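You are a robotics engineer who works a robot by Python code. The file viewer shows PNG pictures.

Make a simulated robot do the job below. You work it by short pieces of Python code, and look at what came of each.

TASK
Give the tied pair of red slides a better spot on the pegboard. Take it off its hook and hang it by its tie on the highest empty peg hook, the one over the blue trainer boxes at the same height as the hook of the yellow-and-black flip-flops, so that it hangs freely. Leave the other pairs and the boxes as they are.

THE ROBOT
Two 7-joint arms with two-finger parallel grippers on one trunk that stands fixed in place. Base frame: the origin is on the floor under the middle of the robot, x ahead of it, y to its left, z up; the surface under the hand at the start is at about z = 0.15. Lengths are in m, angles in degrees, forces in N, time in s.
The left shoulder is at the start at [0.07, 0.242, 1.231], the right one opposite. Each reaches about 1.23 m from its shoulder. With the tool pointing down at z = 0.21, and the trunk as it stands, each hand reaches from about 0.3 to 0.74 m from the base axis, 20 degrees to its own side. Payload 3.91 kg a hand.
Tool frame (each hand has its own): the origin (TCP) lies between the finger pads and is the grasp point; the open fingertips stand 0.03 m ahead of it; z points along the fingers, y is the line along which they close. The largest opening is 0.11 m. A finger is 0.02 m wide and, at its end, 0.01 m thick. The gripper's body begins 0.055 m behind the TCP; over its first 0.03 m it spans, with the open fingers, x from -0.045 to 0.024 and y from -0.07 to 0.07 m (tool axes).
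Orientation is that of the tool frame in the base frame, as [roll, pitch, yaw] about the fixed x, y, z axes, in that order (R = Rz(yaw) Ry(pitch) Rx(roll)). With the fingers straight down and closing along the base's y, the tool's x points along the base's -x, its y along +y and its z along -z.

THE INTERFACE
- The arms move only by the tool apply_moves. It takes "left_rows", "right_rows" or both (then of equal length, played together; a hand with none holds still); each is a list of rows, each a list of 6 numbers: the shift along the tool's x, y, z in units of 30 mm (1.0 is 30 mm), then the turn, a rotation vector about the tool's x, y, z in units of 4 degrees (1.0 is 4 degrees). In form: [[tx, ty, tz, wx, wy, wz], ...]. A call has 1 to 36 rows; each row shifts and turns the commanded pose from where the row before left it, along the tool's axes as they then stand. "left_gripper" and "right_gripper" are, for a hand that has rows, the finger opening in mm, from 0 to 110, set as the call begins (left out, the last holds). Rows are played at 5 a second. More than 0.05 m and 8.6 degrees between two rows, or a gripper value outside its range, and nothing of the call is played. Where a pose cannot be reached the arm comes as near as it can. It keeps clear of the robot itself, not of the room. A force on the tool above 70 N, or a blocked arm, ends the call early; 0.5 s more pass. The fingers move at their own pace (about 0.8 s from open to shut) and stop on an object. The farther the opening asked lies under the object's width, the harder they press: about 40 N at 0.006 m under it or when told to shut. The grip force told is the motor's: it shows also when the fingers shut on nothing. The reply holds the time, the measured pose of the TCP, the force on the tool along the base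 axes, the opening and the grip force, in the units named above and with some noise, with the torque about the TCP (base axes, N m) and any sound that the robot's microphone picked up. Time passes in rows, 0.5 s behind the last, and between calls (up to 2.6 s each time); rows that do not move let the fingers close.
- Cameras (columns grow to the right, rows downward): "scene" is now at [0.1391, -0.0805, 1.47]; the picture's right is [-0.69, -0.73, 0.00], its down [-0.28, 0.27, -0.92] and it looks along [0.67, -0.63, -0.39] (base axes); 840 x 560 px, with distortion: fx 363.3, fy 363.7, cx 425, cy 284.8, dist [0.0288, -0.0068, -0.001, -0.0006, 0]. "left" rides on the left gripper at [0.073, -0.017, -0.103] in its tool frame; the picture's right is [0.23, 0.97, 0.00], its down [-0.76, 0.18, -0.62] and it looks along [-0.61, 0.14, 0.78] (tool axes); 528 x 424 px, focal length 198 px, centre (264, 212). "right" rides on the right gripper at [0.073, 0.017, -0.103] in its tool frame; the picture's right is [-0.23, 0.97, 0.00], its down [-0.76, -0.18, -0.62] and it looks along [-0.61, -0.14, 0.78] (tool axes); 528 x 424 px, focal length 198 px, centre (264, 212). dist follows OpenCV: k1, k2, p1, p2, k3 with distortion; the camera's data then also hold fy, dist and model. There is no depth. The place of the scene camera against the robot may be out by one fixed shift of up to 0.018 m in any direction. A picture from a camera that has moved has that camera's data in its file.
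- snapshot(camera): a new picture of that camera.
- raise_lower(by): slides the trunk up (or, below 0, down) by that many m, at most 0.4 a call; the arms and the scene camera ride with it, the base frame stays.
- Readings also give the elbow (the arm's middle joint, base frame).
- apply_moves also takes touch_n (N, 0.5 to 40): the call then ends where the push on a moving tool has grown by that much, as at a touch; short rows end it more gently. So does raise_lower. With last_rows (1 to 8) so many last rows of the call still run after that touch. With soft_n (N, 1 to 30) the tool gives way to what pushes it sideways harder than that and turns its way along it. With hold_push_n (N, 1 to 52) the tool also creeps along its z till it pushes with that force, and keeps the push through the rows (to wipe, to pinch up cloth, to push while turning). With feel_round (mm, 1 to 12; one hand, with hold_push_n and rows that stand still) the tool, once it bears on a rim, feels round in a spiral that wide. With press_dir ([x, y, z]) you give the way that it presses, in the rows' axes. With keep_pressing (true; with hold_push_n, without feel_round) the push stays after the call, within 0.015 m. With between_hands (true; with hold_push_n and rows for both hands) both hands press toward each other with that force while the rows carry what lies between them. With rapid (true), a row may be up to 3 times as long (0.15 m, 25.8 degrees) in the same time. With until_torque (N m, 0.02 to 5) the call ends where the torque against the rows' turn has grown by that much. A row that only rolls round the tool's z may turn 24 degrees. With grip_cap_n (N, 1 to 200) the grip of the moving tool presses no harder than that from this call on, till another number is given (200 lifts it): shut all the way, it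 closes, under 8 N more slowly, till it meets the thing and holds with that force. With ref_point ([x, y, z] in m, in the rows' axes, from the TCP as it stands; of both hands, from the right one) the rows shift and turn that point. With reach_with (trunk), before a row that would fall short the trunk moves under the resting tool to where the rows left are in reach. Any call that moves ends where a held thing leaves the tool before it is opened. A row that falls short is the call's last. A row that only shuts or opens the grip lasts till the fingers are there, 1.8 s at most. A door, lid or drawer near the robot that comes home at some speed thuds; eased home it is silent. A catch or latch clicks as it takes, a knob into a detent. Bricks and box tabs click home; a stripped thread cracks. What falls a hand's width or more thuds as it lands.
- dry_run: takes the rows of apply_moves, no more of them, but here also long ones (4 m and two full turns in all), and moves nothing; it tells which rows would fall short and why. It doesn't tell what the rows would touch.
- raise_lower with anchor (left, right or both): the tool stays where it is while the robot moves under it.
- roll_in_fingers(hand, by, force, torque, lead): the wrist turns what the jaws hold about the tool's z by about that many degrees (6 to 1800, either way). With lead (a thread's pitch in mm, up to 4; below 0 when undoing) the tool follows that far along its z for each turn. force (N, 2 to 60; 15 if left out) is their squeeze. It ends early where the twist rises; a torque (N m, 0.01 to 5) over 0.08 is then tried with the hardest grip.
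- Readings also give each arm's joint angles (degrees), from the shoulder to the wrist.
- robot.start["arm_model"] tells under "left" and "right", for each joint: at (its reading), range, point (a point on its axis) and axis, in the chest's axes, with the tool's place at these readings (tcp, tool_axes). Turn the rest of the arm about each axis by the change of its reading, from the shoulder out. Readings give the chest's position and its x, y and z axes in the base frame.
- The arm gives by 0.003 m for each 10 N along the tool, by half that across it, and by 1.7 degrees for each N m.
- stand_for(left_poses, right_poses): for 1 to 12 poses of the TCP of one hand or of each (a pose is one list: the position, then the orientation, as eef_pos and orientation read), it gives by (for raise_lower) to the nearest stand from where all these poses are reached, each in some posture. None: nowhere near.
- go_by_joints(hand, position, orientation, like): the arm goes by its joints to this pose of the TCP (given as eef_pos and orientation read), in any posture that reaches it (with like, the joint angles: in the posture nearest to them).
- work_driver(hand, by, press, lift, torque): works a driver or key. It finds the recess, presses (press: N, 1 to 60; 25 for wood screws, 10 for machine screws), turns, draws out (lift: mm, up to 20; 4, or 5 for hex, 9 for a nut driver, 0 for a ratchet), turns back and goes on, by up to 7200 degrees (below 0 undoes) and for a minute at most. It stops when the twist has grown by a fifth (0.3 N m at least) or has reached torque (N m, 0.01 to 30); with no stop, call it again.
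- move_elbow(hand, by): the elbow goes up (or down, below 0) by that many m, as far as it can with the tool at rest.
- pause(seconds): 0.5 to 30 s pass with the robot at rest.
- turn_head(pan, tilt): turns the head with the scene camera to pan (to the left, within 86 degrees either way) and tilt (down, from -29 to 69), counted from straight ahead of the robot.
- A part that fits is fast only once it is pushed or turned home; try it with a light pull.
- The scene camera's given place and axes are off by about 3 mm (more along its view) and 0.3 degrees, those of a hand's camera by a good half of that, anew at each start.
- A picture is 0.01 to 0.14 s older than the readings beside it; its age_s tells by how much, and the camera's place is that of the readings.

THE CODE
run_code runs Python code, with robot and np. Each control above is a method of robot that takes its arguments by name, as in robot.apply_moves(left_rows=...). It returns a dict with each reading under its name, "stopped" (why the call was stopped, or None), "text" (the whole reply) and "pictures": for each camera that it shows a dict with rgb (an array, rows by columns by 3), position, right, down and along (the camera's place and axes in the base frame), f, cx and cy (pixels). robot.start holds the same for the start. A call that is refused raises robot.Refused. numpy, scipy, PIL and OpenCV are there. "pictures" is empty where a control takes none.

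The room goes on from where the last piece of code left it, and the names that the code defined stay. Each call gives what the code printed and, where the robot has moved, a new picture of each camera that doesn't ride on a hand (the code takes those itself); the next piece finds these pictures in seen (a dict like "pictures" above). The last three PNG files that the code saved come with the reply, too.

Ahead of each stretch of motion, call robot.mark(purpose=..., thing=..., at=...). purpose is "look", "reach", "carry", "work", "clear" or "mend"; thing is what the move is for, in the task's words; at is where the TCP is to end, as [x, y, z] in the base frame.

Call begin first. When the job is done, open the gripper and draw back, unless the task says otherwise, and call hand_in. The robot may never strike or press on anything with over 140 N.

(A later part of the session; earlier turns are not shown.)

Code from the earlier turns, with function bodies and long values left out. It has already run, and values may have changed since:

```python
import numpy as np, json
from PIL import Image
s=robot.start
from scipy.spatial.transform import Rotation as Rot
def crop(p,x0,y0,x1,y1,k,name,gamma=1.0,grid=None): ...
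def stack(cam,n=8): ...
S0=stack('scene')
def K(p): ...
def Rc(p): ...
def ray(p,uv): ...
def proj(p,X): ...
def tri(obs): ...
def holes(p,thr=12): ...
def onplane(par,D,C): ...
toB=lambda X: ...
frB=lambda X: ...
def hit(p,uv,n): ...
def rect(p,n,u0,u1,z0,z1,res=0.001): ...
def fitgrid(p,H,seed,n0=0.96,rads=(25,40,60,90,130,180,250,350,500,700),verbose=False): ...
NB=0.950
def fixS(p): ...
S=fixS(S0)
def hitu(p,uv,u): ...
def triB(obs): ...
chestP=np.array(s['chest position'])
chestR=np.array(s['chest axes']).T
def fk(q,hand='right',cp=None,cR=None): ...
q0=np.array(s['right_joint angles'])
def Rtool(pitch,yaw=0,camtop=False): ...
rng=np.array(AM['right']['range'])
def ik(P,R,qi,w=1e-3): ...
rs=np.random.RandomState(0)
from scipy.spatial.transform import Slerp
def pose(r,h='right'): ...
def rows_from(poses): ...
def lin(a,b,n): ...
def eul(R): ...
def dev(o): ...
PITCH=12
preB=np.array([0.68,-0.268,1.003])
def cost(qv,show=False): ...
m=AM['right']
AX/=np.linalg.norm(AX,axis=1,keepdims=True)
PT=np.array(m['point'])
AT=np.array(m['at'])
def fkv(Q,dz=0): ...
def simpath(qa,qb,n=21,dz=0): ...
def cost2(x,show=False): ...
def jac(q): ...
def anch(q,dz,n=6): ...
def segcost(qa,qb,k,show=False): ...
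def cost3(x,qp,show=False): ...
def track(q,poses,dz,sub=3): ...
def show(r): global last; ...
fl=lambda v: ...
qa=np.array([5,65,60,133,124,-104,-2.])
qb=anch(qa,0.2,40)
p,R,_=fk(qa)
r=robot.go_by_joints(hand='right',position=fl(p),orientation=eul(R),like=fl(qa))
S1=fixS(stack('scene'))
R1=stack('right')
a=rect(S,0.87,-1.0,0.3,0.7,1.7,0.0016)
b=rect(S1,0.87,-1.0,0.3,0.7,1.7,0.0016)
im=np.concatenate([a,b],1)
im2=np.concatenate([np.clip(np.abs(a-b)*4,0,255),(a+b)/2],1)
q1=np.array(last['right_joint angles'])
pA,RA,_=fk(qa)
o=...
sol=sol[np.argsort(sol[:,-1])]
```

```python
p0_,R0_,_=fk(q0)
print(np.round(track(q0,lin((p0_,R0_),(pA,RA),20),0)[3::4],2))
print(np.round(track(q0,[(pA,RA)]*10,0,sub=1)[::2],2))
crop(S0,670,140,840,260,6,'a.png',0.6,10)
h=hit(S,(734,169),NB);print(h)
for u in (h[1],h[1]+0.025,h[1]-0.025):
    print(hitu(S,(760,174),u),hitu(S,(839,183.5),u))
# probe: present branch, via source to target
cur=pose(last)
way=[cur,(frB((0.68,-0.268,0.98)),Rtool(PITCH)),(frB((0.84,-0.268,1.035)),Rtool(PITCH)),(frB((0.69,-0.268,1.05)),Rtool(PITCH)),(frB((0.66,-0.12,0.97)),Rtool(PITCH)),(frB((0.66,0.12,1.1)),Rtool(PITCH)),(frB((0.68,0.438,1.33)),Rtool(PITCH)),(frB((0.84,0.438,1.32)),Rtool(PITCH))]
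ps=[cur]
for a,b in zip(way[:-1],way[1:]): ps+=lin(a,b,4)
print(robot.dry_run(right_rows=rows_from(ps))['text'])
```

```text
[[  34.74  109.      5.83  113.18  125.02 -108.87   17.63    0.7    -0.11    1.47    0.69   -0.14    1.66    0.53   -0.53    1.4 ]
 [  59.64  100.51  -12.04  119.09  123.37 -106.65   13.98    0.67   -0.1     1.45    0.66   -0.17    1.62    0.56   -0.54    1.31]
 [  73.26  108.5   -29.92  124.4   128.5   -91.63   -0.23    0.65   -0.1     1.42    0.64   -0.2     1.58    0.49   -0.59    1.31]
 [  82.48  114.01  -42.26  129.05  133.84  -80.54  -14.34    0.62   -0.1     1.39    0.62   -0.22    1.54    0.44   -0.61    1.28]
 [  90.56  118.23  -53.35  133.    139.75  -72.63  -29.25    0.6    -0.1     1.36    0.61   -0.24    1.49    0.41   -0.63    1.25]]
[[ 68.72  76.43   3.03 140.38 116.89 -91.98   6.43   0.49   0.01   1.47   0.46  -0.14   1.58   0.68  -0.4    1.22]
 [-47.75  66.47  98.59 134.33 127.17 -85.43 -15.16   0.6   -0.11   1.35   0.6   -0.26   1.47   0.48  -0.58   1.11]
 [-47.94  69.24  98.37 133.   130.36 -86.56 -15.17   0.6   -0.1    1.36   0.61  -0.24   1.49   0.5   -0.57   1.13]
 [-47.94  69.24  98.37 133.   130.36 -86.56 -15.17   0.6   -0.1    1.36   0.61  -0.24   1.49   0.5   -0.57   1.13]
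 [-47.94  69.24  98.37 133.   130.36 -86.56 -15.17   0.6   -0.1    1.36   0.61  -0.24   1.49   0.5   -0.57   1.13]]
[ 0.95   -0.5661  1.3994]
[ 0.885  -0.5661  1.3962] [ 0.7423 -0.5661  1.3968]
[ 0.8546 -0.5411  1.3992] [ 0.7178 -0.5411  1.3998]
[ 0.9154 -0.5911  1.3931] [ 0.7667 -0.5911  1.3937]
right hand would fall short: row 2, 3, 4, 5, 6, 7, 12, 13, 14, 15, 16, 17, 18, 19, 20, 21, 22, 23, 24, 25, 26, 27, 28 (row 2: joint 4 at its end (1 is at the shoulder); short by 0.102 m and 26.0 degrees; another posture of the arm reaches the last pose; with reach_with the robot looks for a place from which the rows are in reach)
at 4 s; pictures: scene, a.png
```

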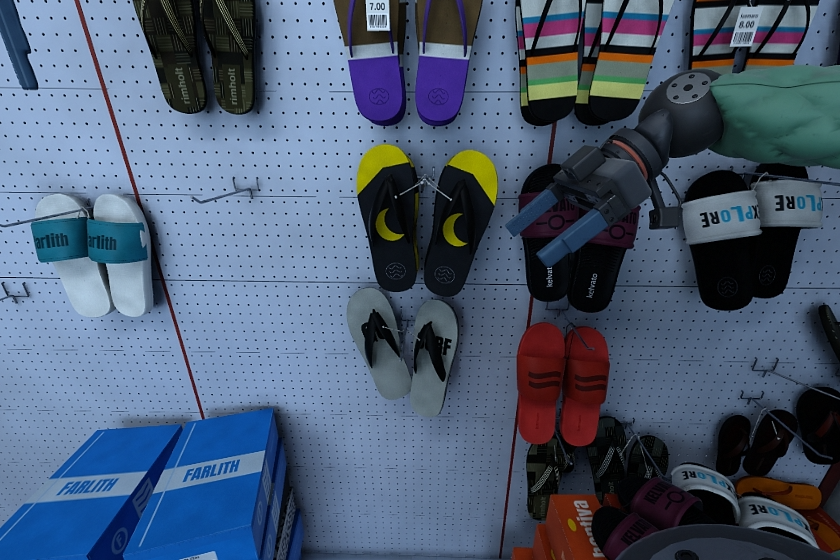

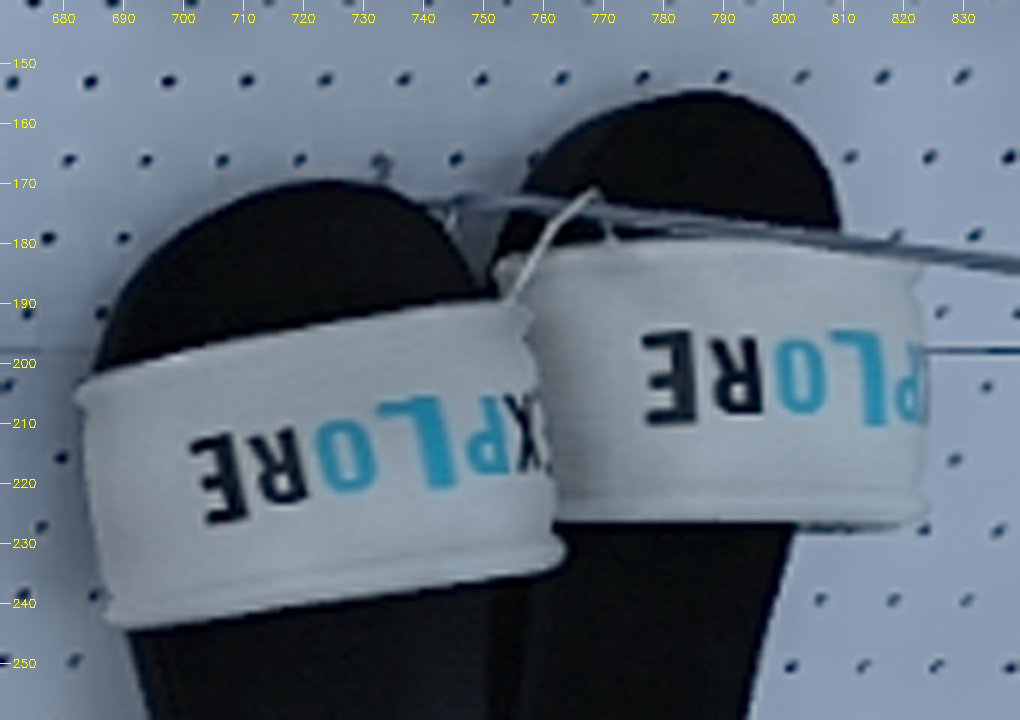

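```python
from scipy.interpolate import CubicSpline
from scipy.spatial.transform import RotationSpline
def spl(way,n,ease=True,ts=None):
    P=np.array([w[0] for w in way])
    if ts is None:
        d=[max(np.linalg.norm(a[0]-b[0]),0.25*Rot.from_matrix(a[1].T@b[1]).magnitude()) for a,b in zip(way[:-1],way[1:])]
        ts=np.r_[0,np.cumsum(d)];ts/=ts[-1]
    cs=CubicSpline(ts,P,bc_type='natural');rsx=RotationSpline(ts,Rot.from_matrix([w[1] for w in way]))
    t=np.linspace(0,1,n+1)
    if ease:
        v=np.minimum(1,np.minimum(np.arange(1,n+1),np.arange(n,0,-1))/4.);t=np.r_[0,np.cumsum(v)];t/=t[-1]
    return [(cs(x),rsx(x).as_matrix()) for x in t[1:]]
for dz in (0.2,0.25):
    qb=anch(q1,dz,40);print('raised',dz,np.round(qb),np.round(fkv(qb[None],dz),2))
    p,R,_=fk(qb,cp=chestP+[0,0,dz])
    for way in ([(p,R),(frB((0.66,-0.268,0.99)),Rtool(PITCH))],
                [(p,R),(frB((0.60,-0.2,1.08)),Rtool(-20,50)),(frB((0.66,-0.268,0.99)),Rtool(PITCH))],
                [(p,R),(frB((0.62,-0.13,1.08)),Rtool(-20,45)),(frB((0.66,-0.268,0.99)),Rtool(PITCH,-10))]):
        print(np.round(track(qb,spl(way,24),dz)[3::4],2))
```

```text
raised 0.2 [ 60. 134. -67. 143. 148. -43. -67.] [[ 0.59 -0.1   1.37  0.6  -0.25  1.49  0.3  -0.63  1.62 -0.07  0.75 -0.66]]
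[[  64.11  136.78  -79.56  145.01  145.19  -28.74  -71.4     0.6    -0.12    1.32    0.57   -0.28    1.43    0.27   -0.64    1.6 ]
 [  75.01  138.83 -102.26  146.42  141.18   -8.38  -79.66    0.61   -0.15    1.25    0.53   -0.31    1.33    0.23   -0.66    1.52]
 [  95.05  144.91 -125.84  144.08  134.71    4.61  -86.81    0.62   -0.19    1.18    0.49   -0.32    1.22    0.16   -0.66    1.37]
 [ 116.98  161.5  -139.27  138.17  124.88    6.45  -91.38    0.64   -0.22    1.11    0.47   -0.31    1.12    0.05   -0.57    1.18]
 [ 142.    187.87 -132.99  129.53  116.51   -6.88  -98.41    0.65   -0.25    1.03    0.47   -0.29    1.01   -0.03   -0.31    0.99]
 [ 159.79  200.39 -119.93  123.12  120.76  -17.05 -110.41    0.66   -0.27    0.99    0.47   -0.27    0.95   -0.01   -0.12    0.94]]
[[  63.25  135.6   -83.1   144.78  145.53  -29.51  -72.27    0.59   -0.13    1.29    0.58   -0.28    1.41    0.28   -0.64    1.6 ]
 [  74.88  135.96 -110.07  143.54  144.58  -13.73  -81.45    0.59   -0.16    1.18    0.53   -0.32    1.28    0.25   -0.66    1.51]
 [  94.53  143.34 -132.75  139.05  142.55   -4.67  -88.71    0.6    -0.19    1.1     0.49   -0.34    1.17    0.17   -0.66    1.37]
 [ 114.4   160.99 -142.46  133.95  136.44   -0.41  -95.99    0.62   -0.22    1.04    0.46   -0.33    1.07    0.04   -0.58    1.2 ]
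 [ 138.02  185.79 -135.82  127.79  128.58   -6.09 -106.33    0.64   -0.25    1.      0.46   -0.29    0.99   -0.04   -0.34    1.01]
 [ 157.14  198.88 -122.67  123.12  128.52  -14.47 -116.97    0.66   -0.27    0.99    0.47   -0.27    0.95   -0.01   -0.15    0.94]]
[[  60.11  132.85  -81.05  145.5   144.05  -23.93  -68.87    0.6    -0.1     1.29    0.58   -0.25    1.4     0.31   -0.63    1.61]
 [  69.46  126.81 -108.13  145.48  141.08    2.2   -73.77    0.61   -0.11    1.17    0.54   -0.26    1.27    0.34   -0.64    1.52]
 [  92.97  128.67 -138.83  141.61  131.21   20.52  -73.1     0.62   -0.13    1.08    0.5    -0.26    1.15    0.31   -0.66    1.39]
 [ 110.63  140.77 -155.6   136.1   117.19   34.26  -71.83    0.63   -0.17    1.03    0.46   -0.25    1.06    0.21   -0.64    1.25]
 [ 121.94  153.89 -159.64  129.01  101.8    46.86  -67.85    0.65   -0.23    1.      0.46   -0.24    0.99    0.12   -0.57    1.15]
 [ 127.92  159.53 -158.96  123.93   95.13   55.62  -64.85    0.66   -0.27    0.99    0.48   -0.24    0.95    0.1    -0.53    1.09]]
raised 0.25 [ 59. 132. -74. 143. 145. -38. -70.] [[ 0.59 -0.1   1.37  0.6  -0.25  1.49  0.32 -0.62  1.66 -0.07  0.75 -0.66]]
[[  63.89  134.05  -86.85  144.76  142.77  -24.31  -75.64    0.6    -0.12    1.32    0.57   -0.28    1.43    0.29   -0.64    1.64]
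 [  78.98  136.56 -111.33  144.55  140.06   -6.33  -85.08    0.61   -0.15    1.25    0.53   -0.31    1.33    0.24   -0.66    1.54]
 [ 101.58  146.7  -133.45  140.71  133.82    2.42  -92.28    0.62   -0.19    1.18    0.49   -0.32    1.22    0.15   -0.65    1.37]
 [ 123.21  167.65 -141.18  133.66  125.82   -0.66  -98.47    0.64   -0.22    1.11    0.47   -0.31    1.12    0.02   -0.52    1.17]
 [ 146.67  192.12 -130.58  124.2   124.21  -14.   -110.36    0.65   -0.25    1.03    0.47   -0.29    1.01   -0.03   -0.26    1.02]
 [ 161.93  201.37 -118.42  117.36  129.43  -21.76 -121.22    0.66   -0.27    0.99    0.47   -0.27    0.95    0.     -0.11    0.98]]
[[  63.14  132.5   -90.29  144.13  143.3   -25.13  -76.51    0.59   -0.13    1.29    0.57   -0.28    1.41    0.31   -0.64    1.63]
 [  79.13  133.42 -118.68  140.97  144.2   -11.73  -86.65    0.59   -0.16    1.18    0.53   -0.32    1.28    0.27   -0.66    1.53]
 [ 100.15  143.97 -139.56  135.14  142.58   -5.7   -93.74    0.6    -0.19    1.1     0.49   -0.34    1.17    0.17   -0.65    1.38]
 [ 119.08  164.42 -145.08  129.12  137.39   -4.61 -101.81    0.62   -0.22    1.04    0.46   -0.33    1.07    0.03   -0.55    1.2 ]
 [ 142.12  189.34 -134.34  122.32  133.01  -12.36 -114.73    0.64   -0.25    1.      0.46   -0.29    0.99   -0.04   -0.3     1.04]
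 [ 159.7   200.18 -120.87  117.36  135.38  -19.85 -126.12    0.66   -0.27    0.99    0.47   -0.27    0.95   -0.     -0.13    0.99]]
[[  60.06  129.5   -88.2   144.76  141.77  -19.54  -72.97    0.59   -0.1     1.29    0.58   -0.25    1.4     0.34   -0.63    1.64]
 [  76.69  124.37 -118.99  142.65  140.05    3.37  -78.47    0.61   -0.11    1.18    0.54   -0.26    1.27    0.35   -0.65    1.53]
 [ 102.9   132.01 -148.26  137.35  130.42   16.97  -78.2     0.62   -0.13    1.08    0.5    -0.26    1.15    0.28   -0.65    1.37]
 [ 119.36  151.9  -157.42  131.01  114.06   22.91  -76.67    0.63   -0.17    1.03    0.46   -0.25    1.06    0.13   -0.59    1.22]
 [ 129.66  167.36 -156.08  123.43   90.17   32.62  -64.11    0.65   -0.23    1.      0.46   -0.24    0.99    0.04   -0.49    1.12]
 [ 134.89  171.39 -154.51  118.15   82.87   43.4   -59.04    0.66   -0.27    0.99    0.48   -0.24    0.95    0.04   -0.44    1.08]]
at 4 s; pictures: none, as the robot has not moved
```

```python
import time
print('yellow tip',hitu(S,(422.5,181),0.037))
HOOKS=np.array([(0.715,-0.2575,1.39),(0.70,-0.59,1.395),(0.745,-0.265,1.095),(0.75,0.097,1.06),(0.73,0.037,1.37),(0.76,0.438,1.365),(0.72,-0.85,0.9)])
def odist(X):
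    d=0.80-X[...,0]
    for h in HOOKS:
        d=np.minimum(d,np.sqrt(np.clip(h[0]-X[...,0],0,None)**2+(X[...,1]-h[1])**2+(X[...,2]-h[2])**2))
    for lo,hi in (((0.42,-1.0,0),(0.8,-0.2,0.79)),((0.55,0.42,0),(0.95,0.9,0.81)),((0.68,-1,1.62),(1,1,2.2))):
        d=np.minimum(d,np.linalg.norm(np.maximum(0,np.maximum(np.array(lo)-X,X-np.array(hi))),axis=-1))
    return d
def clear(o):
    T,W,E,zt=o[:,0:3],o[:,3:6],o[:,6:9],o[:,9:12]
    c=[odist(T+0.02*zt)-0.05,odist(T-0.09*zt)-0.08,odist(W)-0.055,odist(E)-0.085]
    for t in (.2,.4,.6,.8): c.append(odist(W+(E-W)*t)-0.055-0.025*t)
    return np.min(c)
def ikf(P,R,q,dz):
    q=q.copy()
    for it in range(40):
        p,Rq,_=fk(q,cp=chestP+[0,0,dz])
        e=np.r_[chestR.T@(P-p),chestR.T@Rot.from_matrix(R@Rq.T).as_rotvec()]
        if np.linalg.norm(e)<1e-4: return q
        J=jac(q);st=np.degrees(J.T@np.linalg.solve(J@J.T+1e-4*np.eye(6),e));q=q+st*min(1,40/np.abs(st).max())
    return None
def family(P,R,dz,seed):
    q=ikf(P,R,np.array(seed,float),dz)
    if q is None: return np.zeros((0,7))
    out=[]
    for sg in (1,-1):
        qq=q.copy();v0=None
        for i in range(22):
            v=np.linalg.svd(jac(qq))[2][-1]
            v=v*(sg if v0 is None else np.sign(v@v0));v0=v
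            qq=ikf(P,R,qq+v*14,dz)
            if qq is None: break
            out.append(qq.copy())
    out=np.array(out)
    a=out.copy();a[:,0]+=180;a[:,1]=180-a[:,1];a[:,2]+=180;out=np.r_[out,a]
    a=out.copy();a[:,4]+=180;a[:,5]*=-1;a[:,6]+=180;out=np.r_[out,a]
    out=(out+180)%360-180
    return out[((out>rng[:,0]+1)&(out<rng[:,1]-1)).all(1)]
t0=time.time()
res=[]
for dz,qs in ((0,q1),(0.2,anch(q1,0.2,30))):
  for k in range(40):
    Pb=np.array([rs.uniform(0.48,0.66),rs.uniform(-0.3,0.08),rs.uniform(0.92,1.12)]);pi=rs.uniform(-35,12);ya=rs.uniform(0,70)
    F=family(frB(Pb),Rtool(pi,ya),dz,[-20,20,55,130,90,-50,-50])
    st=[]
    for q in F:
        o=simpath(qs,q,15,dz)
        if dev(o)<0.2 and o[:,2].min()>o[-1,2]-0.05: st.append((q[1]<85,dev(o),clear(o)))
    st=np.array(st).reshape(-1,3)
    if len(st) and st[:,0].any(): print(dz,np.round(Pb,2),round(pi),round(ya),'n',len(F),'normal',int(st[:,0].sum()),'flipped',int((st[:,0]==0).sum()),'mindev',round(st[st[:,0]>0,1].min(),2),'clear',round(st[:,2].min(),3),round(st[:,2].max(),3))
print(time.time()-t0)
```

```text
yellow tip [0.2289 0.037  1.4612]
0 [ 0.54 -0.25  1.01] -15 65 n 32 normal 2 flipped 7 mindev 0.19 clear -0.085 0.007
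0 [ 0.63 -0.11  0.97] -7 56 n 48 normal 1 flipped 17 mindev 0.19 clear -0.033 0.029
0 [ 0.62 -0.29  0.93] -8 28 n 22 normal 3 flipped 0 mindev 0.19 clear -0.035 -0.001
0.2 [0.6  0.03 0.99] 6 8 n 34 normal 15 flipped 0 mindev 0.12 clear -0.01 0.03
0.2 [0.52 0.04 1.02] -6 3 n 26 normal 11 flipped 0 mindev 0.1 clear 0.037 0.049
0.2 [0.54 0.   0.99] -22 7 n 40 normal 21 flipped 0 mindev 0.06 clear 0.038 0.048
0.2 [ 0.61 -0.11  0.93] 1 39 n 43 normal 7 flipped 0 mindev 0.18 clear -0.052 0.01
0.2 [ 0.49 -0.12  0.98] 6 20 n 37 normal 4 flipped 0 mindev 0.19 clear 0.033 0.035
0.2 [ 0.65 -0.09  0.98] 3 49 n 39 normal 1 flipped 2 mindev 0.18 clear -0.074 -0.013
0.2 [0.51 0.01 0.93] -26 44 n 45 normal 24 flipped 0 mindev 0.1 clear 0.036 0.046
0.2 [ 0.5  -0.07  0.98] -15 22 n 42 normal 12 flipped 0 mindev 0.11 clear 0.031 0.044
0.2 [ 0.57 -0.04  0.93] -25 10 n 42 normal 19 flipped 0 mindev 0.08 clear 0.021 0.046
0.2 [ 0.59 -0.    1.  ] 0 29 n 44 normal 9 flipped 0 mindev 0.1 clear 0.029 0.04
0.2 [0.63 0.   1.05] 11 56 n 43 normal 11 flipped 2 mindev 0.13 clear -0.061 0.024
0.2 [0.52 0.   0.97] 12 49 n 46 normal 10 flipped 0 mindev 0.16 clear -0.012 0.033
0.2 [ 0.57 -0.08  1.04] 11 11 n 47 normal 13 flipped 0 mindev 0.13 clear 0.024 0.045
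0.2 [ 0.53 -0.03  0.97] 6 24 n 55 normal 16 flipped 0 mindev 0.16 clear 0.022 0.039
0.2 [ 0.65 -0.01  0.93] -8 40 n 43 normal 8 flipped 0 mindev 0.12 clear -0.025 0.016
0.2 [ 0.62 -0.05  1.1 ] 11 9 n 35 normal 6 flipped 0 mindev 0.09 clear 0.024 0.038
0.2 [0.49 0.   0.95] -26 62 n 46 normal 26 flipped 0 mindev 0.11 clear 0.018 0.042
2.670400857925415
at 4 s; pictures: none, as the robot has not moved
```

```python
robot.mark(purpose='reach',thing='tied pair of red slides',at=fl(last['right_eef_pos']))
r=robot.raise_lower(by=0.2,anchor='both');show(r);print(r['trunk travel left (down, up)'])
robot.mark(purpose='look',thing='tied pair of red slides',at=fl(last['right_eef_pos']))
r=robot.turn_head(pan=-47,tilt=32);show(r)
S2=fixS(stack('scene'))
crop(S2,0,0,840,560,2,'a.png',0.7,40)
```

```text
stopped None t 7.3 B [ 0.6005 -0.1006  1.3625] z [-0.0717  0.7483 -0.6595] y [-0.9928 -0.1174 -0.0253] F [-1.0607  0.2121  0.3   ] T [-0.0141  0.0283 -0.01  ] w 0.1102 0.0
 q [59.9, 133.9, -66.9, 142.4, 148.3, -42.4, -67.4] elbow [ 0.3011 -0.6231  1.6164] chest [0.0071, -0.0039, 1.4285] left [0.4716 0.4353 1.5331]
[-0.876, 0.064]
stopped None t 8.4 B [ 0.6012 -0.1001  1.3616] z [-0.0717  0.7483 -0.6595] y [-0.9928 -0.1174 -0.0253] F [ 1.1314 -0.4243  0.3   ] T [ 0.0141 -0.0141  0.05  ] w 0.1102 0.1
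 q [59.9, 133.9, -66.8, 142.3, 148.3, -42.5, -67.4] elbow [ 0.3011 -0.6231  1.6164] chest [0.0071, -0.0039, 1.4285] left [0.4718 0.4353 1.5335]
at 8 s; pictures: scene, a.png
```

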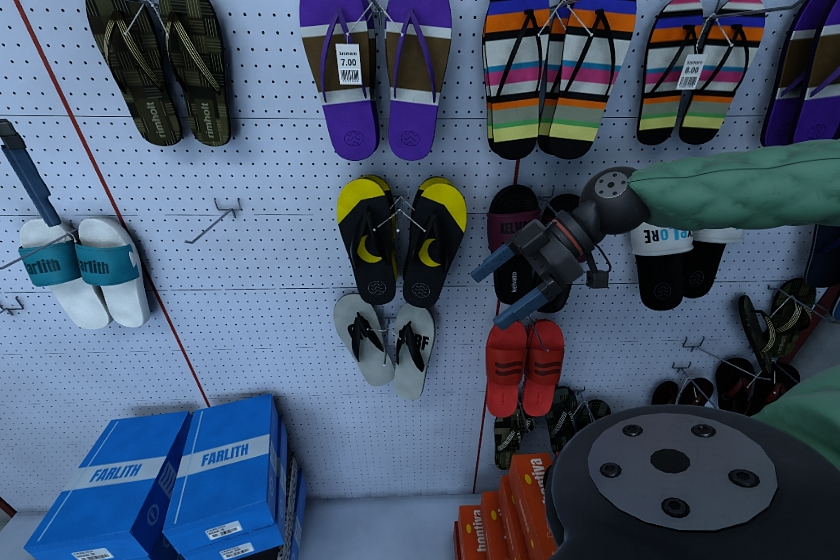

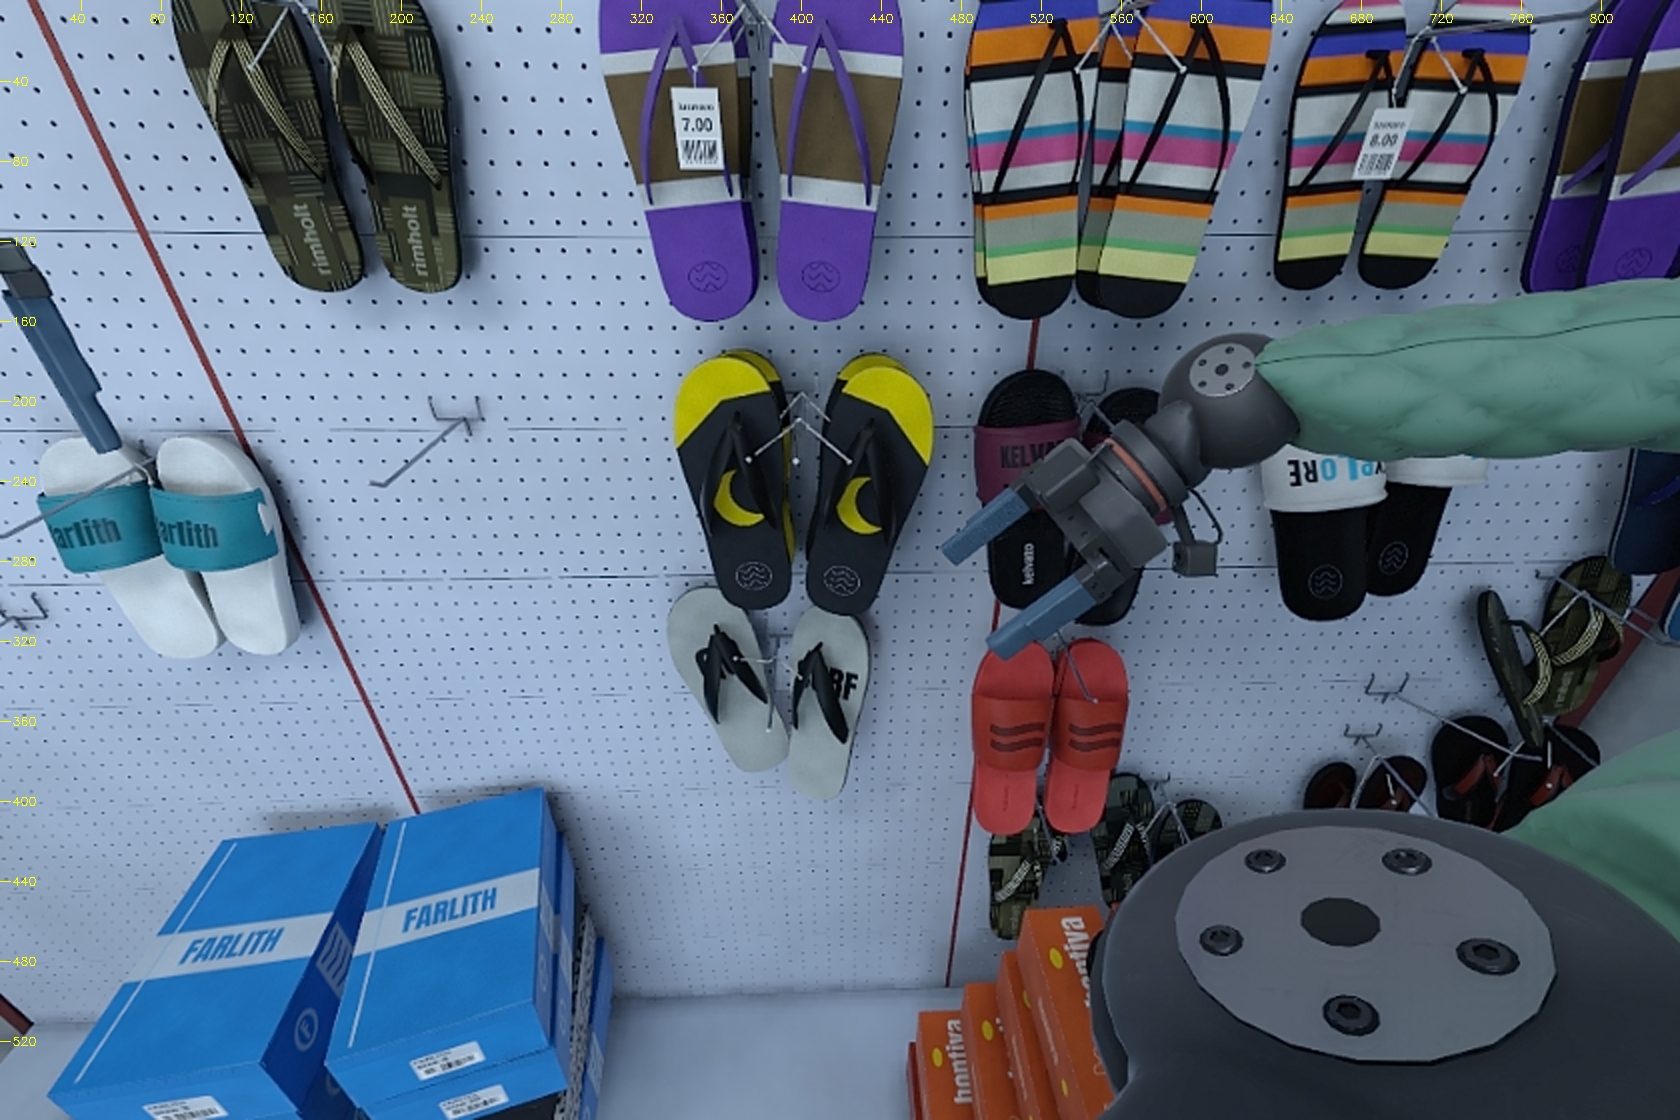

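```python
print('yellow tip',triB([(S,(422.5,181)),(S2,(397.7,230.3))]))
crop(S2,170,185,260,255,10,'a.png',0.8,10)
q2=np.array(last['right_joint angles']);DZ=0.2
TA=np.array(m['tool_axes']).T
def rodr(ax,th):
    Kx=np.array([[0,-ax[2],ax[1]],[ax[2],0,-ax[0]],[-ax[1],ax[0],0]])
    return np.eye(3)+np.sin(th)[:,None,None]*Kx+(1-np.cos(th))[:,None,None]*(Kx@Kx)
def fkJ(Q):
    n=len(Q);R=np.tile(chestR,(n,1,1));t=np.tile(chestP+[0,0,DZ],(n,1));P_=[];A_=[]
    for i in range(7):
        P_.append(R@PT[i]+t);A_.append(R@AX[i]);Ri=rodr(AX[i],np.radians(Q[:,i]-AT[i]))
        t=t+np.einsum('nij,nj->ni',R,PT[i]-Ri@PT[i]);R=R@Ri
    T=R@np.array(m['tcp'])+t;P_=np.stack(P_,1);A_=np.stack(A_,1)
    J=np.concatenate([np.cross(A_,T[:,None]-P_),A_],2).transpose(0,2,1)
    return T,R@TA,J,P_
def trackv(qs,Ps,Rs,sub=2):
    n,k=Ps.shape[:2];Q=np.tile(qs,(n,1)).astype(float);QQ=[];O=[]
    for j in range(k):
        for u in range(sub):
            T,Rt,J,P_=fkJ(Q)
            e=np.c_[Ps[:,j]-T,Rot.from_matrix(Rs[:,j]@Rt.transpose(0,2,1)).as_rotvec()]/(sub-u)
            Q=Q+np.degrees((J.transpose(0,2,1)@np.linalg.solve(J@J.transpose(0,2,1)+1e-5*np.eye(6),e[...,None]))[...,0])
        T,Rt,J,P_=fkJ(Q);QQ.append(Q);O.append(np.c_[toB(T),toB(P_[:,5]),toB(P_[:,3]),toB(Rt[:,:,2])])
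    return np.stack(QQ,1),np.stack(O,1)
def clearv(o):
    T,W,E,zt=o[...,0:3],o[...,3:6],o[...,6:9],o[...,9:12]
    c=[odist(T+0.02*zt)-0.04,odist(T-0.09*zt)-0.08,odist(W)-0.055,odist(E)-0.085]
    for t in (.2,.4,.6,.8): c.append(odist(W+(E-W)*t)-0.055-0.025*t)
    return np.min(c,0)
def paths(X,a,b,t):
    n=len(X);X=X.reshape(n,-1,6)
    bas=np.stack([np.sin(np.pi*(i+1)*t)/(i+1) for i in range(X.shape[1])],1)
    off=np.einsum('kb,nbd->nkd',bas,X)
    P=a[0]+np.outer(t,b[0]-a[0])+frB(off[...,:3])*0.1
    R0_=Slerp([0,1],Rot.from_matrix([a[1],b[1]]))(t).as_matrix()
    R=Rot.from_rotvec(frB(off[...,3:]).reshape(-1,3)*0.4).as_matrix().reshape(n,len(t),3,3)@R0_
    return P,R
def cem(f,dim,it=40,n=160,sig=0.8,mu=None):
    mu=np.zeros(dim) if mu is None else mu;C=np.eye(dim)*sig**2;best=(1e9,None)
    for i in range(it):
        X=rs.multivariate_normal(mu,C,n);c=f(X);o=np.argsort(c)[:n//5]
        if c[o[0]]<best[0]: best=(c[o[0]],X[o[0]].copy())
        d=X[o]-mu;C=0.7*C+0.3*d.T@d/len(o);mu=X[o].mean(0)
    return best
aM=fk(q2,cp=chestP+[0,0,DZ])[:2];bM=(frB(preB),Rtool(PITCH));tt=np.linspace(0,1,27)[1:]
def fA(X):
    P,R=paths(X,aM,bM,tt);Q,O=trackv(q2,P,R)
    c=np.linalg.norm(np.diff(P,axis=1),axis=2).sum(1)+np.linalg.norm(P[:,0]-aM[0],axis=1)
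    c+=0.1*np.linalg.norm((R[:,1:]-R[:,:-1]).reshape(len(X),-1,9),axis=2).sum(1)
    hi=rng[:,1]-8;hi[3]=142.4
    c+=0.02*(np.clip(Q-hi,0,None)+np.clip(rng[:,0]+8-Q,0,None)).sum((1,2))
    c+=10*np.clip(0.06-clearv(O),0,None).sum(1)
    c+=0.02*np.clip(Q[:,-1,1]-50,0,None)+2*np.clip(O[:,-1,6]-0.4,0,None)
    c+=0.02*np.clip(np.abs(np.diff(Q,axis=1))-12,0,None).sum((1,2))
    return c
t0=time.time()
for tr in range(2):
    mu=np.zeros(18);mu[1]=1.5*tr
    bst=cem(fA,18,it=60,mu=mu);P,R=paths(bst[1][None],aM,bM,tt);Q,O=trackv(q2,P,R)
    print(bst[0],time.time()-t0);print(np.round(np.c_[Q[0].round(),O[0],clearv(O)[0]][1::2],2))
    globals()['bestA%d'%tr]=bst
```

```text
yellow tip (array([0.717 , 0.0538, 1.403 ]), [array([0.1, 0. ]), array([-0.1, -0. ])])
2.3649642517369167 4.289402723312378
[[  57.    134.    -77.    142.    144.    -37.    -70.      0.59   -0.13    1.29    0.6    -0.27    1.42    0.31   -0.62    1.63   -0.06    0.72   -0.69    0.06]
 [  53.    132.    -85.    142.    139.    -29.    -71.      0.59   -0.15    1.22    0.6    -0.28    1.36    0.33   -0.61    1.63   -0.01    0.69   -0.73    0.07]
 [  48.    130.    -90.    141.    134.    -18.    -69.      0.6    -0.17    1.17    0.58   -0.29    1.31    0.36   -0.6     1.64    0.09    0.65   -0.76    0.1 ]
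 [  40.    127.    -91.    141.    131.     -2.    -67.      0.61   -0.19    1.13    0.57   -0.3     1.28    0.4    -0.58    1.66    0.23    0.6    -0.76    0.11]
 [  32.    125.    -91.    141.    132.     14.    -68.      0.62   -0.2     1.11    0.55   -0.3     1.25    0.44   -0.56    1.67    0.39    0.55   -0.74    0.1 ]
 [  32.    123.    -94.    142.    134.     26.    -70.      0.63   -0.21    1.1     0.53   -0.3     1.23    0.45   -0.56    1.66    0.52    0.51   -0.69    0.09]
 [  34.    122.    -99.    142.    132.     34.    -68.      0.63   -0.22    1.09    0.51   -0.31    1.21    0.45   -0.57    1.64    0.62    0.47   -0.63    0.08]
 [  38.    122.   -105.    142.    129.     40.    -63.      0.62   -0.23    1.09    0.49   -0.32    1.2     0.44   -0.58    1.63    0.68    0.45   -0.58    0.08]
 [  41.    121.   -112.    142.    125.     46.    -57.      0.62   -0.25    1.08    0.48   -0.33    1.18    0.44   -0.59    1.61    0.74    0.43   -0.52    0.08]
 [  45.    118.   -118.    140.    121.     56.    -52.      0.62   -0.26    1.07    0.46   -0.33    1.15    0.45   -0.59    1.58    0.82    0.39   -0.42    0.08]
 [  50.    112.   -126.    137.    119.     72.    -48.      0.63   -0.26    1.05    0.46   -0.32    1.1     0.48   -0.59    1.52    0.91    0.31   -0.27    0.07]
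 [  56.    102.   -134.    131.    120.     93.    -43.      0.65   -0.27    1.03    0.46   -0.3     1.04    0.54   -0.56    1.46    0.98    0.18   -0.04    0.06]
 [  59.     90.   -139.    123.    127.    117.    -34.      0.68   -0.27    1.      0.49   -0.27    0.96    0.61   -0.5     1.39    0.98    0.      0.21    0.04]]
1.4744270421572108 8.63806676864624
[[ 49.   118.   -74.   143.   142.   -19.   -61.     0.6   -0.01   1.24   0.61  -0.17   1.35   0.46  -0.59   1.58  -0.05   0.81  -0.58   0.08]
 [ 34.   102.   -70.   138.   137.    -2.   -54.     0.61   0.06   1.14   0.62  -0.1    1.24   0.58  -0.52   1.5   -0.03   0.85  -0.52   0.06]
 [ 11.    90.   -52.   132.   144.     4.   -63.     0.62   0.11   1.05   0.62  -0.06   1.15   0.62  -0.49   1.41  -0.01   0.88  -0.48   0.05]
 [  4.    82.   -46.   127.   138.     5.   -63.     0.62   0.13   1.     0.62  -0.04   1.08   0.62  -0.48   1.33   0.01   0.9   -0.44   0.06]
 [-13.    75.   -30.   124.   126.     3.   -60.     0.62   0.13   0.97   0.61  -0.04   1.05   0.58  -0.49   1.27   0.04   0.92  -0.39   0.07]
 [-27.    66.   -14.   124.   120.     1.   -62.     0.62   0.12   0.97   0.59  -0.06   1.03   0.52  -0.52   1.21   0.12   0.94  -0.32   0.09]
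 [-35.    58.    -5.   126.   117.     3.   -64.     0.62   0.1    0.97   0.57  -0.08   1.02   0.45  -0.54   1.17   0.25   0.94  -0.24   0.11]
 [-40.    52.    -1.   128.   115.    12.   -66.     0.62   0.07   0.98   0.54  -0.1    1.01   0.39  -0.55   1.15   0.45   0.88  -0.17   0.11]
 [-43.    47.     2.   130.   116.    24.   -68.     0.63   0.03   0.99   0.51  -0.11   1.01   0.34  -0.56   1.14   0.66   0.74  -0.12   0.1 ]
 [-46.    41.     5.   131.   116.    35.   -71.     0.64  -0.02   0.99   0.48  -0.12   1.01   0.28  -0.56   1.12   0.83   0.55  -0.08   0.1 ]
 [-50.    34.    10.   131.   111.    42.   -70.     0.65  -0.09   1.     0.48  -0.15   1.     0.22  -0.56   1.12   0.94   0.33  -0.02   0.09]
 [-53.    30.    16.   129.   103.    46.   -65.     0.67  -0.17   1.     0.48  -0.2    0.99   0.17  -0.57   1.12   0.99   0.15   0.07   0.07]
 [-56.    27.    23.   123.    93.    51.   -56.     0.68  -0.27   1.     0.49  -0.27   0.96   0.13  -0.57   1.14   0.98   0.     0.21   0.06]]
at 8 s; pictures: a.png
```

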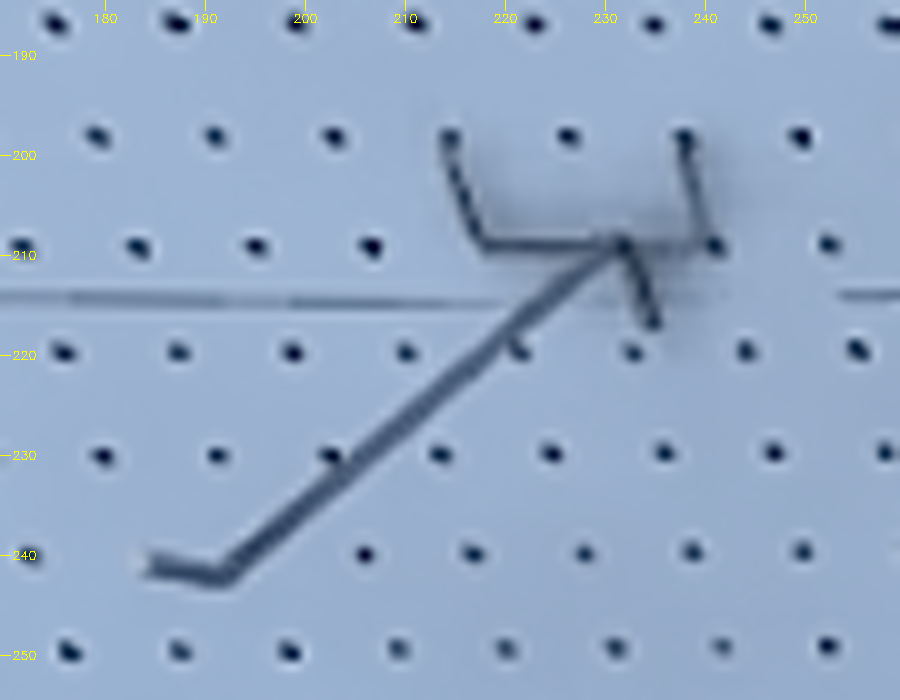

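```python
HOOKS[4]=(0.715,0.054,1.395)
for nm,a,b in [('prongL',(233.3,176.4),(214.5,198.3)),('prongR',(257,176.8),(238,198.4)),('root',(248.8,187.8),(231.3,209)),('bend',(200.5,201.3),(192,242.3)),('tip',(191,195.6),(184.2,241))]:
    print(nm,triB([(S,a),(S2,b)]))
t0=time.time();cand=[]
for tr in range(4):
    mu=bestA1[1].copy()
    if tr>0: mu[1]*=0.6;mu[5]=-0.4*tr;mu[4]+=0.3*tr
    bst=cem(fA,18,it=90,mu=mu,sig=0.4);P,R=paths(bst[1][None],aM,bM,tt);Q,O=trackv(q2,P,R)
    print(round(bst[0],3),round(time.time()-t0),Q[0,-1].round(),O[0,:,1].max().round(2),O[0,:,2].min().round(2),clearv(O).min().round(3));cand.append(bst)
bst=min(cand,key=lambda b:b[0]);P,R=paths(bst[1][None],aM,bM,tt);Q,O=trackv(q2,P,R)
print(np.round(np.c_[Q[0].round(),O[0],clearv(O)[0]][1::2],2))
# robustness
Xr=bst[1]+rs.normal(0,0.08,(40,18));Pr,Rr_=paths(Xr,aM,bM,tt);Qr,Or=trackv(q2,Pr,Rr_)
print(Qr[:,-1].min(0).round(),Qr[:,-1].max(0).round(),clearv(Or).min())
way=[bM,(frB((0.84,-0.268,1.035)),Rtool(PITCH)),(frB((0.67,-0.268,1.05)),Rtool(PITCH)),(frB((0.62,-0.1,1.1)),Rtool(PITCH)),(frB((0.62,0.2,1.23)),Rtool(PITCH)),(frB((0.68,0.438,1.33)),Rtool(PITCH)),(frB((0.84,0.438,1.32)),Rtool(PITCH))]
rest=[]
for a,b in zip(way[:-1],way[1:]): rest+=lin(a,b,6)
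Q3,O3=trackv(Q[0,-1],np.array([[p for p,_ in rest]]),np.array([[r_ for _,r_ in rest]]))
print(np.round(np.c_[Q3[0].round(),O3[0,:,:9],frB(O3[0,:,6:9])][2::3],2))
```

```text
prongL (array([0.9503, 0.4635, 1.3799]), [array([-0.,  0.]), array([ 0., -0.])])
prongR (array([0.9495, 0.4129, 1.3799]), [array([-0.,  0.]), array([ 0., -0.])])
root (array([0.9433, 0.4312, 1.3579]), [array([ 0.1, -0. ]), array([-0.1,  0. ])])
bend (array([0.7694, 0.4294, 1.3593]), [array([ 0.1, -0. ]), array([-0.1,  0. ])])
tip (array([0.7474, 0.4278, 1.3721]), [array([ 0.4, -0. ]), array([-0.4,  0.1])])
1.343 7 [ -25.  -15.   54.  123.  134.  -10. -121.] 0.11 0.92 0.046
1.356 13 [-49.  12.  30. 123.  85.  33. -56.] 0.11 0.91 0.045
1.359 20 [ -25.  -15.   54.  123.  133.  -10. -120.] 0.11 0.91 0.045
1.37 27 [-51.  17.  27. 123.  88.  40. -57.] 0.12 0.91 0.045
[[  45.    115.    -74.    142.    134.    -18.    -65.      0.6    -0.01    1.2     0.62   -0.16    1.32    0.49   -0.57    1.57   -0.09    0.77   -0.63    0.07]
 [  23.     96.    -64.    133.    113.     -6.    -51.      0.61    0.06    1.06    0.63   -0.09    1.18    0.61   -0.5     1.46   -0.1     0.79   -0.6     0.06]
 [  17.     84.    -61.    124.    105.     -6.    -49.      0.62    0.1     0.97    0.64   -0.05    1.08    0.63   -0.47    1.35   -0.12    0.81   -0.57    0.06]
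 [   4.     78.    -49.    119.    123.     -7.    -71.      0.63    0.11    0.93    0.65   -0.05    1.03    0.62   -0.47    1.3    -0.11    0.84   -0.53    0.06]
 [ -14.     76.    -29.    119.    135.     -8.    -84.      0.63    0.09    0.92    0.65   -0.07    1.02    0.58   -0.49    1.28   -0.07    0.87   -0.49    0.06]
 [ -37.     72.     -6.    121.    141.     -8.    -93.      0.64    0.05    0.94    0.64   -0.11    1.02    0.53   -0.54    1.27    0.01    0.89   -0.45    0.08]
 [ -52.     64.     11.    123.    140.     -7.    -96.      0.64    0.01    0.96    0.61   -0.16    1.03    0.45   -0.58    1.26    0.16    0.9    -0.4     0.09]
 [ -56.     52.     18.    125.    138.     -5.   -100.      0.65   -0.04    0.97    0.58   -0.2     1.03    0.35   -0.61    1.22    0.35    0.88   -0.33    0.1 ]
 [ -55.     37.     23.    126.    135.     -4.   -104.      0.65   -0.08    0.97    0.55   -0.23    1.01    0.23   -0.59    1.16    0.56    0.8    -0.23    0.1 ]
 [ -50.     20.     27.    125.    132.     -5.   -109.      0.66   -0.12    0.97    0.52   -0.25    0.99    0.11   -0.52    1.08    0.74    0.66   -0.11    0.09]
 [ -43.      4.     35.    124.    131.     -9.   -114.      0.67   -0.17    0.97    0.5    -0.26    0.97    0.02   -0.41    1.02    0.88    0.47    0.02    0.08]
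 [ -34.     -7.     44.    124.    132.    -10.   -118.      0.67   -0.22    0.99    0.49   -0.26    0.96   -0.01   -0.29    0.97    0.96    0.24    0.13    0.07]
 [ -25.    -15.     54.    123.    134.    -10.   -121.      0.68   -0.27    1.      0.49   -0.27    0.96   -0.     -0.19    0.94    0.98    0.      0.21    0.06]]
[-131.  -17.  -60.  123.  120. -116. -214.] [-19.  91.  58. 123. 306. 117. -34.] 0.004149474067216406
[[ -22.     -5.     51.    119.    134.     -2.   -119.      0.76   -0.27    1.02    0.57   -0.27    0.98    0.08   -0.24    0.92   -0.12   -0.22    0.92]
 [ -19.      4.     49.    114.    135.      3.   -118.      0.84   -0.27    1.04    0.65   -0.27    1.      0.16   -0.28    0.91   -0.08   -0.31    0.91]
 [ -25.     -3.     50.    122.    135.      1.   -118.      0.76   -0.27    1.04    0.57   -0.27    1.      0.07   -0.27    0.93   -0.14   -0.24    0.93]
 [ -30.    -12.     51.    129.    135.     -3.   -118.      0.67   -0.27    1.05    0.48   -0.27    1.01   -0.01   -0.23    0.95   -0.17   -0.16    0.95]
 [ -29.    -17.     43.    135.    131.      2.   -122.      0.64   -0.18    1.08    0.46   -0.18    1.04   -0.04   -0.19    0.96   -0.16   -0.11    0.96]
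 [ -27.    -22.     35.    140.    126.      6.   -127.      0.62   -0.1     1.1     0.43   -0.1     1.06   -0.06   -0.14    0.96   -0.14   -0.06    0.96]
 [ -19.    -24.     17.    142.    117.     17.   -139.      0.62    0.05    1.17    0.43    0.05    1.13   -0.02   -0.06    0.95   -0.06   -0.03    0.95]
 [  -7.    -34.      6.    137.    104.     21.   -146.      0.62    0.2     1.23    0.43    0.2     1.19   -0.      0.08    0.98    0.05    0.05    0.98]
 [   6.    -38.      5.    126.     92.     24.   -144.      0.65    0.32    1.28    0.46    0.32    1.24    0.05    0.17    1.01    0.15    0.09    1.01]
 [  19.    -38.      4.    113.     82.     31.   -138.      0.68    0.44    1.33    0.49    0.44    1.29    0.11    0.23    1.04    0.25    0.09    1.04]
 [  26.    -33.     12.    107.     88.     29.   -139.      0.76    0.44    1.33    0.57    0.44    1.29    0.18    0.25    1.04    0.31    0.05    1.04]
 [  33.    -28.     17.    100.     91.     28.   -138.      0.84    0.44    1.32    0.65    0.44    1.28    0.25    0.25    1.04    0.36   -0.      1.04]]
at 8 s; pictures: none, as the robot has not moved
```

```python
def fA2(X):
    P,R=paths(X,aM,bM,tt);Q,O=trackv(q2,P,R)
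    c=np.linalg.norm(np.diff(P,axis=1),axis=2).sum(1)+np.linalg.norm(P[:,0]-aM[0],axis=1)
    c+=0.1*np.linalg.norm((R[:,1:]-R[:,:-1]).reshape(len(X),-1,9),axis=2).sum(1)
    hi=rng[:,1]-10;hi[3]=142.4
    c+=0.02*(np.clip(Q-hi,0,None)+np.clip(rng[:,0]+10-Q,0,None)).sum((1,2))
    c+=5*np.clip(0.06-clearv(O),0,None).sum(1)
    c+=0.02*np.clip(np.abs(Q[:,-1,1]-22)-6,0,None)
    c+=0.02*np.clip(np.abs(np.diff(Q,axis=1))-10,0,None).sum((1,2))
    return c
def fR(X):
    E=rs.normal(0,0.08,(2,18));E=np.r_[E,-E]
    return fA2((X[:,None]+E[None]).reshape(-1,18)).reshape(len(X),-1).mean(1)
t0=time.time()
bst=cem(fR,18,it=70,n=120,mu=bestA1[1].copy(),sig=0.3)
XA=bst[1];P,R=paths(XA[None],aM,bM,tt);Q,O=trackv(q2,P,R);print(bst[0],time.time()-t0)
print(np.round(np.c_[Q[0].round(),O[0],clearv(O)[0]][1::2],2))
Xr=XA+rs.normal(0,0.08,(60,18));Pr,Rr_=paths(Xr,aM,bM,tt);Qr,Or=trackv(q2,Pr,Rr_,sub=4)
print(Qr[:,-1].min(0).round(),Qr[:,-1].max(0).round(),clearv(Or).min())
Q3,O3=trackv(Q[0,-1],np.array([[p for p,_ in rest]]),np.array([[r_ for _,r_ in rest]]))
print(np.round(np.c_[Q3[0].round(),O3[0,:,:9],frB(O3[0,:,6:9])][2::3],2))
```

```text
2.322396678272176 13.694361686706543
[[ 50.   121.   -75.   142.   140.   -19.   -63.     0.62  -0.04   1.24   0.62  -0.19   1.36   0.43  -0.59   1.6    0.01   0.79  -0.62   0.07]
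 [ 32.   108.   -71.   138.   134.    -0.   -58.     0.63   0.01   1.14   0.62  -0.14   1.25   0.55  -0.54   1.55   0.07   0.81  -0.58   0.06]
 [  7.    96.   -52.   133.   142.     9.   -68.     0.63   0.06   1.05   0.62  -0.1    1.16   0.62  -0.49   1.46   0.09   0.82  -0.56   0.06]
 [  2.    85.   -47.   129.   155.    11.   -86.     0.62   0.1    0.99   0.6   -0.06   1.09   0.62  -0.48   1.36   0.08   0.85  -0.52   0.05]
 [ -2.    77.   -44.   127.   148.    11.   -85.     0.6    0.14   0.96   0.58  -0.03   1.05   0.6   -0.48   1.28   0.08   0.89  -0.45   0.1 ]
 [-11.    68.   -34.   125.   138.    10.   -82.     0.58   0.16   0.95   0.56  -0.02   1.01   0.56  -0.48   1.21   0.12   0.93  -0.35   0.12]
 [-21.    56.   -22.   124.   129.     8.   -80.     0.58   0.16   0.94   0.54  -0.02   0.98   0.48  -0.49   1.13   0.22   0.95  -0.23   0.14]
 [-28.    41.   -10.   123.   122.     7.   -80.     0.59   0.15   0.94   0.52  -0.02   0.96   0.36  -0.48   1.05   0.4    0.91  -0.12   0.14]
 [-32.    26.    -0.   122.   116.     6.   -80.     0.62   0.12   0.94   0.5   -0.03   0.94   0.23  -0.45   1.     0.61   0.79  -0.04   0.11]
 [-34.    13.    10.   123.   111.     7.   -80.     0.64   0.06   0.94   0.49  -0.06   0.94   0.13  -0.4    0.97   0.8    0.6    0.     0.1 ]
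 [-35.     2.    21.   125.   104.     7.   -79.     0.66  -0.03   0.96   0.49  -0.1    0.95   0.05  -0.34   0.97   0.92   0.38   0.04   0.08]
 [-22.   -22.    47.   125.    95.   -17.   -84.     0.66  -0.14   0.96   0.47  -0.17   0.95  -0.03  -0.12   0.95   0.98   0.19   0.08   0.08]
 [-16.   -20.    64.   123.   107.   -19.   -99.     0.68  -0.27   1.     0.49  -0.27   0.96   0.02  -0.1    0.93   0.98  -0.     0.21   0.06]]
[-131.  -18. -134.  123.   76.  -15. -147.] [ 55.  90.  60. 123. 162. 116. -34.] -0.021414693775207133
[[ -17.     -9.     56.    119.     99.     -9.    -87.      0.76   -0.27    1.02    0.57   -0.27    0.98    0.09   -0.18    0.91   -0.07   -0.19    0.91]
 [ -33.     19.     37.    114.    102.     23.    -72.      0.84   -0.27    1.04    0.65   -0.27    1.      0.18   -0.43    0.99   -0.18   -0.44    0.99]
 [ -39.     12.     37.    122.     98.     23.    -70.      0.76   -0.27    1.04    0.57   -0.27    1.      0.1    -0.44    1.01   -0.24   -0.38    1.01]
 [ -46.      6.     36.    129.     90.     24.    -63.      0.67   -0.27    1.05    0.48   -0.27    1.01    0.01   -0.43    1.04   -0.3    -0.32    1.04]
 [ -43.      2.     30.    135.     97.     26.    -81.      0.64   -0.18    1.08    0.46   -0.18    1.04    0.     -0.39    1.01   -0.27   -0.28    1.01]
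 [ -39.     -1.     21.    140.    100.     30.    -94.      0.62   -0.1     1.1     0.43   -0.1     1.06    0.01   -0.35    0.99   -0.24   -0.25    0.99]
 [ -23.     -2.      5.    142.    106.     40.   -120.      0.62    0.05    1.17    0.43    0.05    1.13    0.08   -0.24    0.92   -0.11   -0.23    0.92]
 [  -7.     -8.     -7.    137.    103.     47.   -135.      0.62    0.2     1.23    0.43    0.2     1.19    0.14   -0.08    0.9     0.04   -0.16    0.9 ]
 [   7.    -13.    -10.    126.    100.     50.   -139.      0.65    0.32    1.28    0.46    0.32    1.24    0.2     0.04    0.91    0.17   -0.11    0.91]
 [  20.    -17.    -10.    113.     96.     53.   -138.      0.68    0.44    1.33    0.49    0.44    1.29    0.25    0.15    0.96    0.28   -0.07    0.96]
 [  25.    -14.     -5.    107.    100.     50.   -137.      0.76    0.44    1.33    0.57    0.44    1.29    0.31    0.15    0.97    0.33   -0.11    0.97]
 [  30.    -10.     -1.    100.    103.     47.   -134.      0.84    0.44    1.32    0.65    0.44    1.28    0.36    0.15    0.99    0.37   -0.15    0.99]]
at 8 s; pictures: none, as the robot has not moved
```

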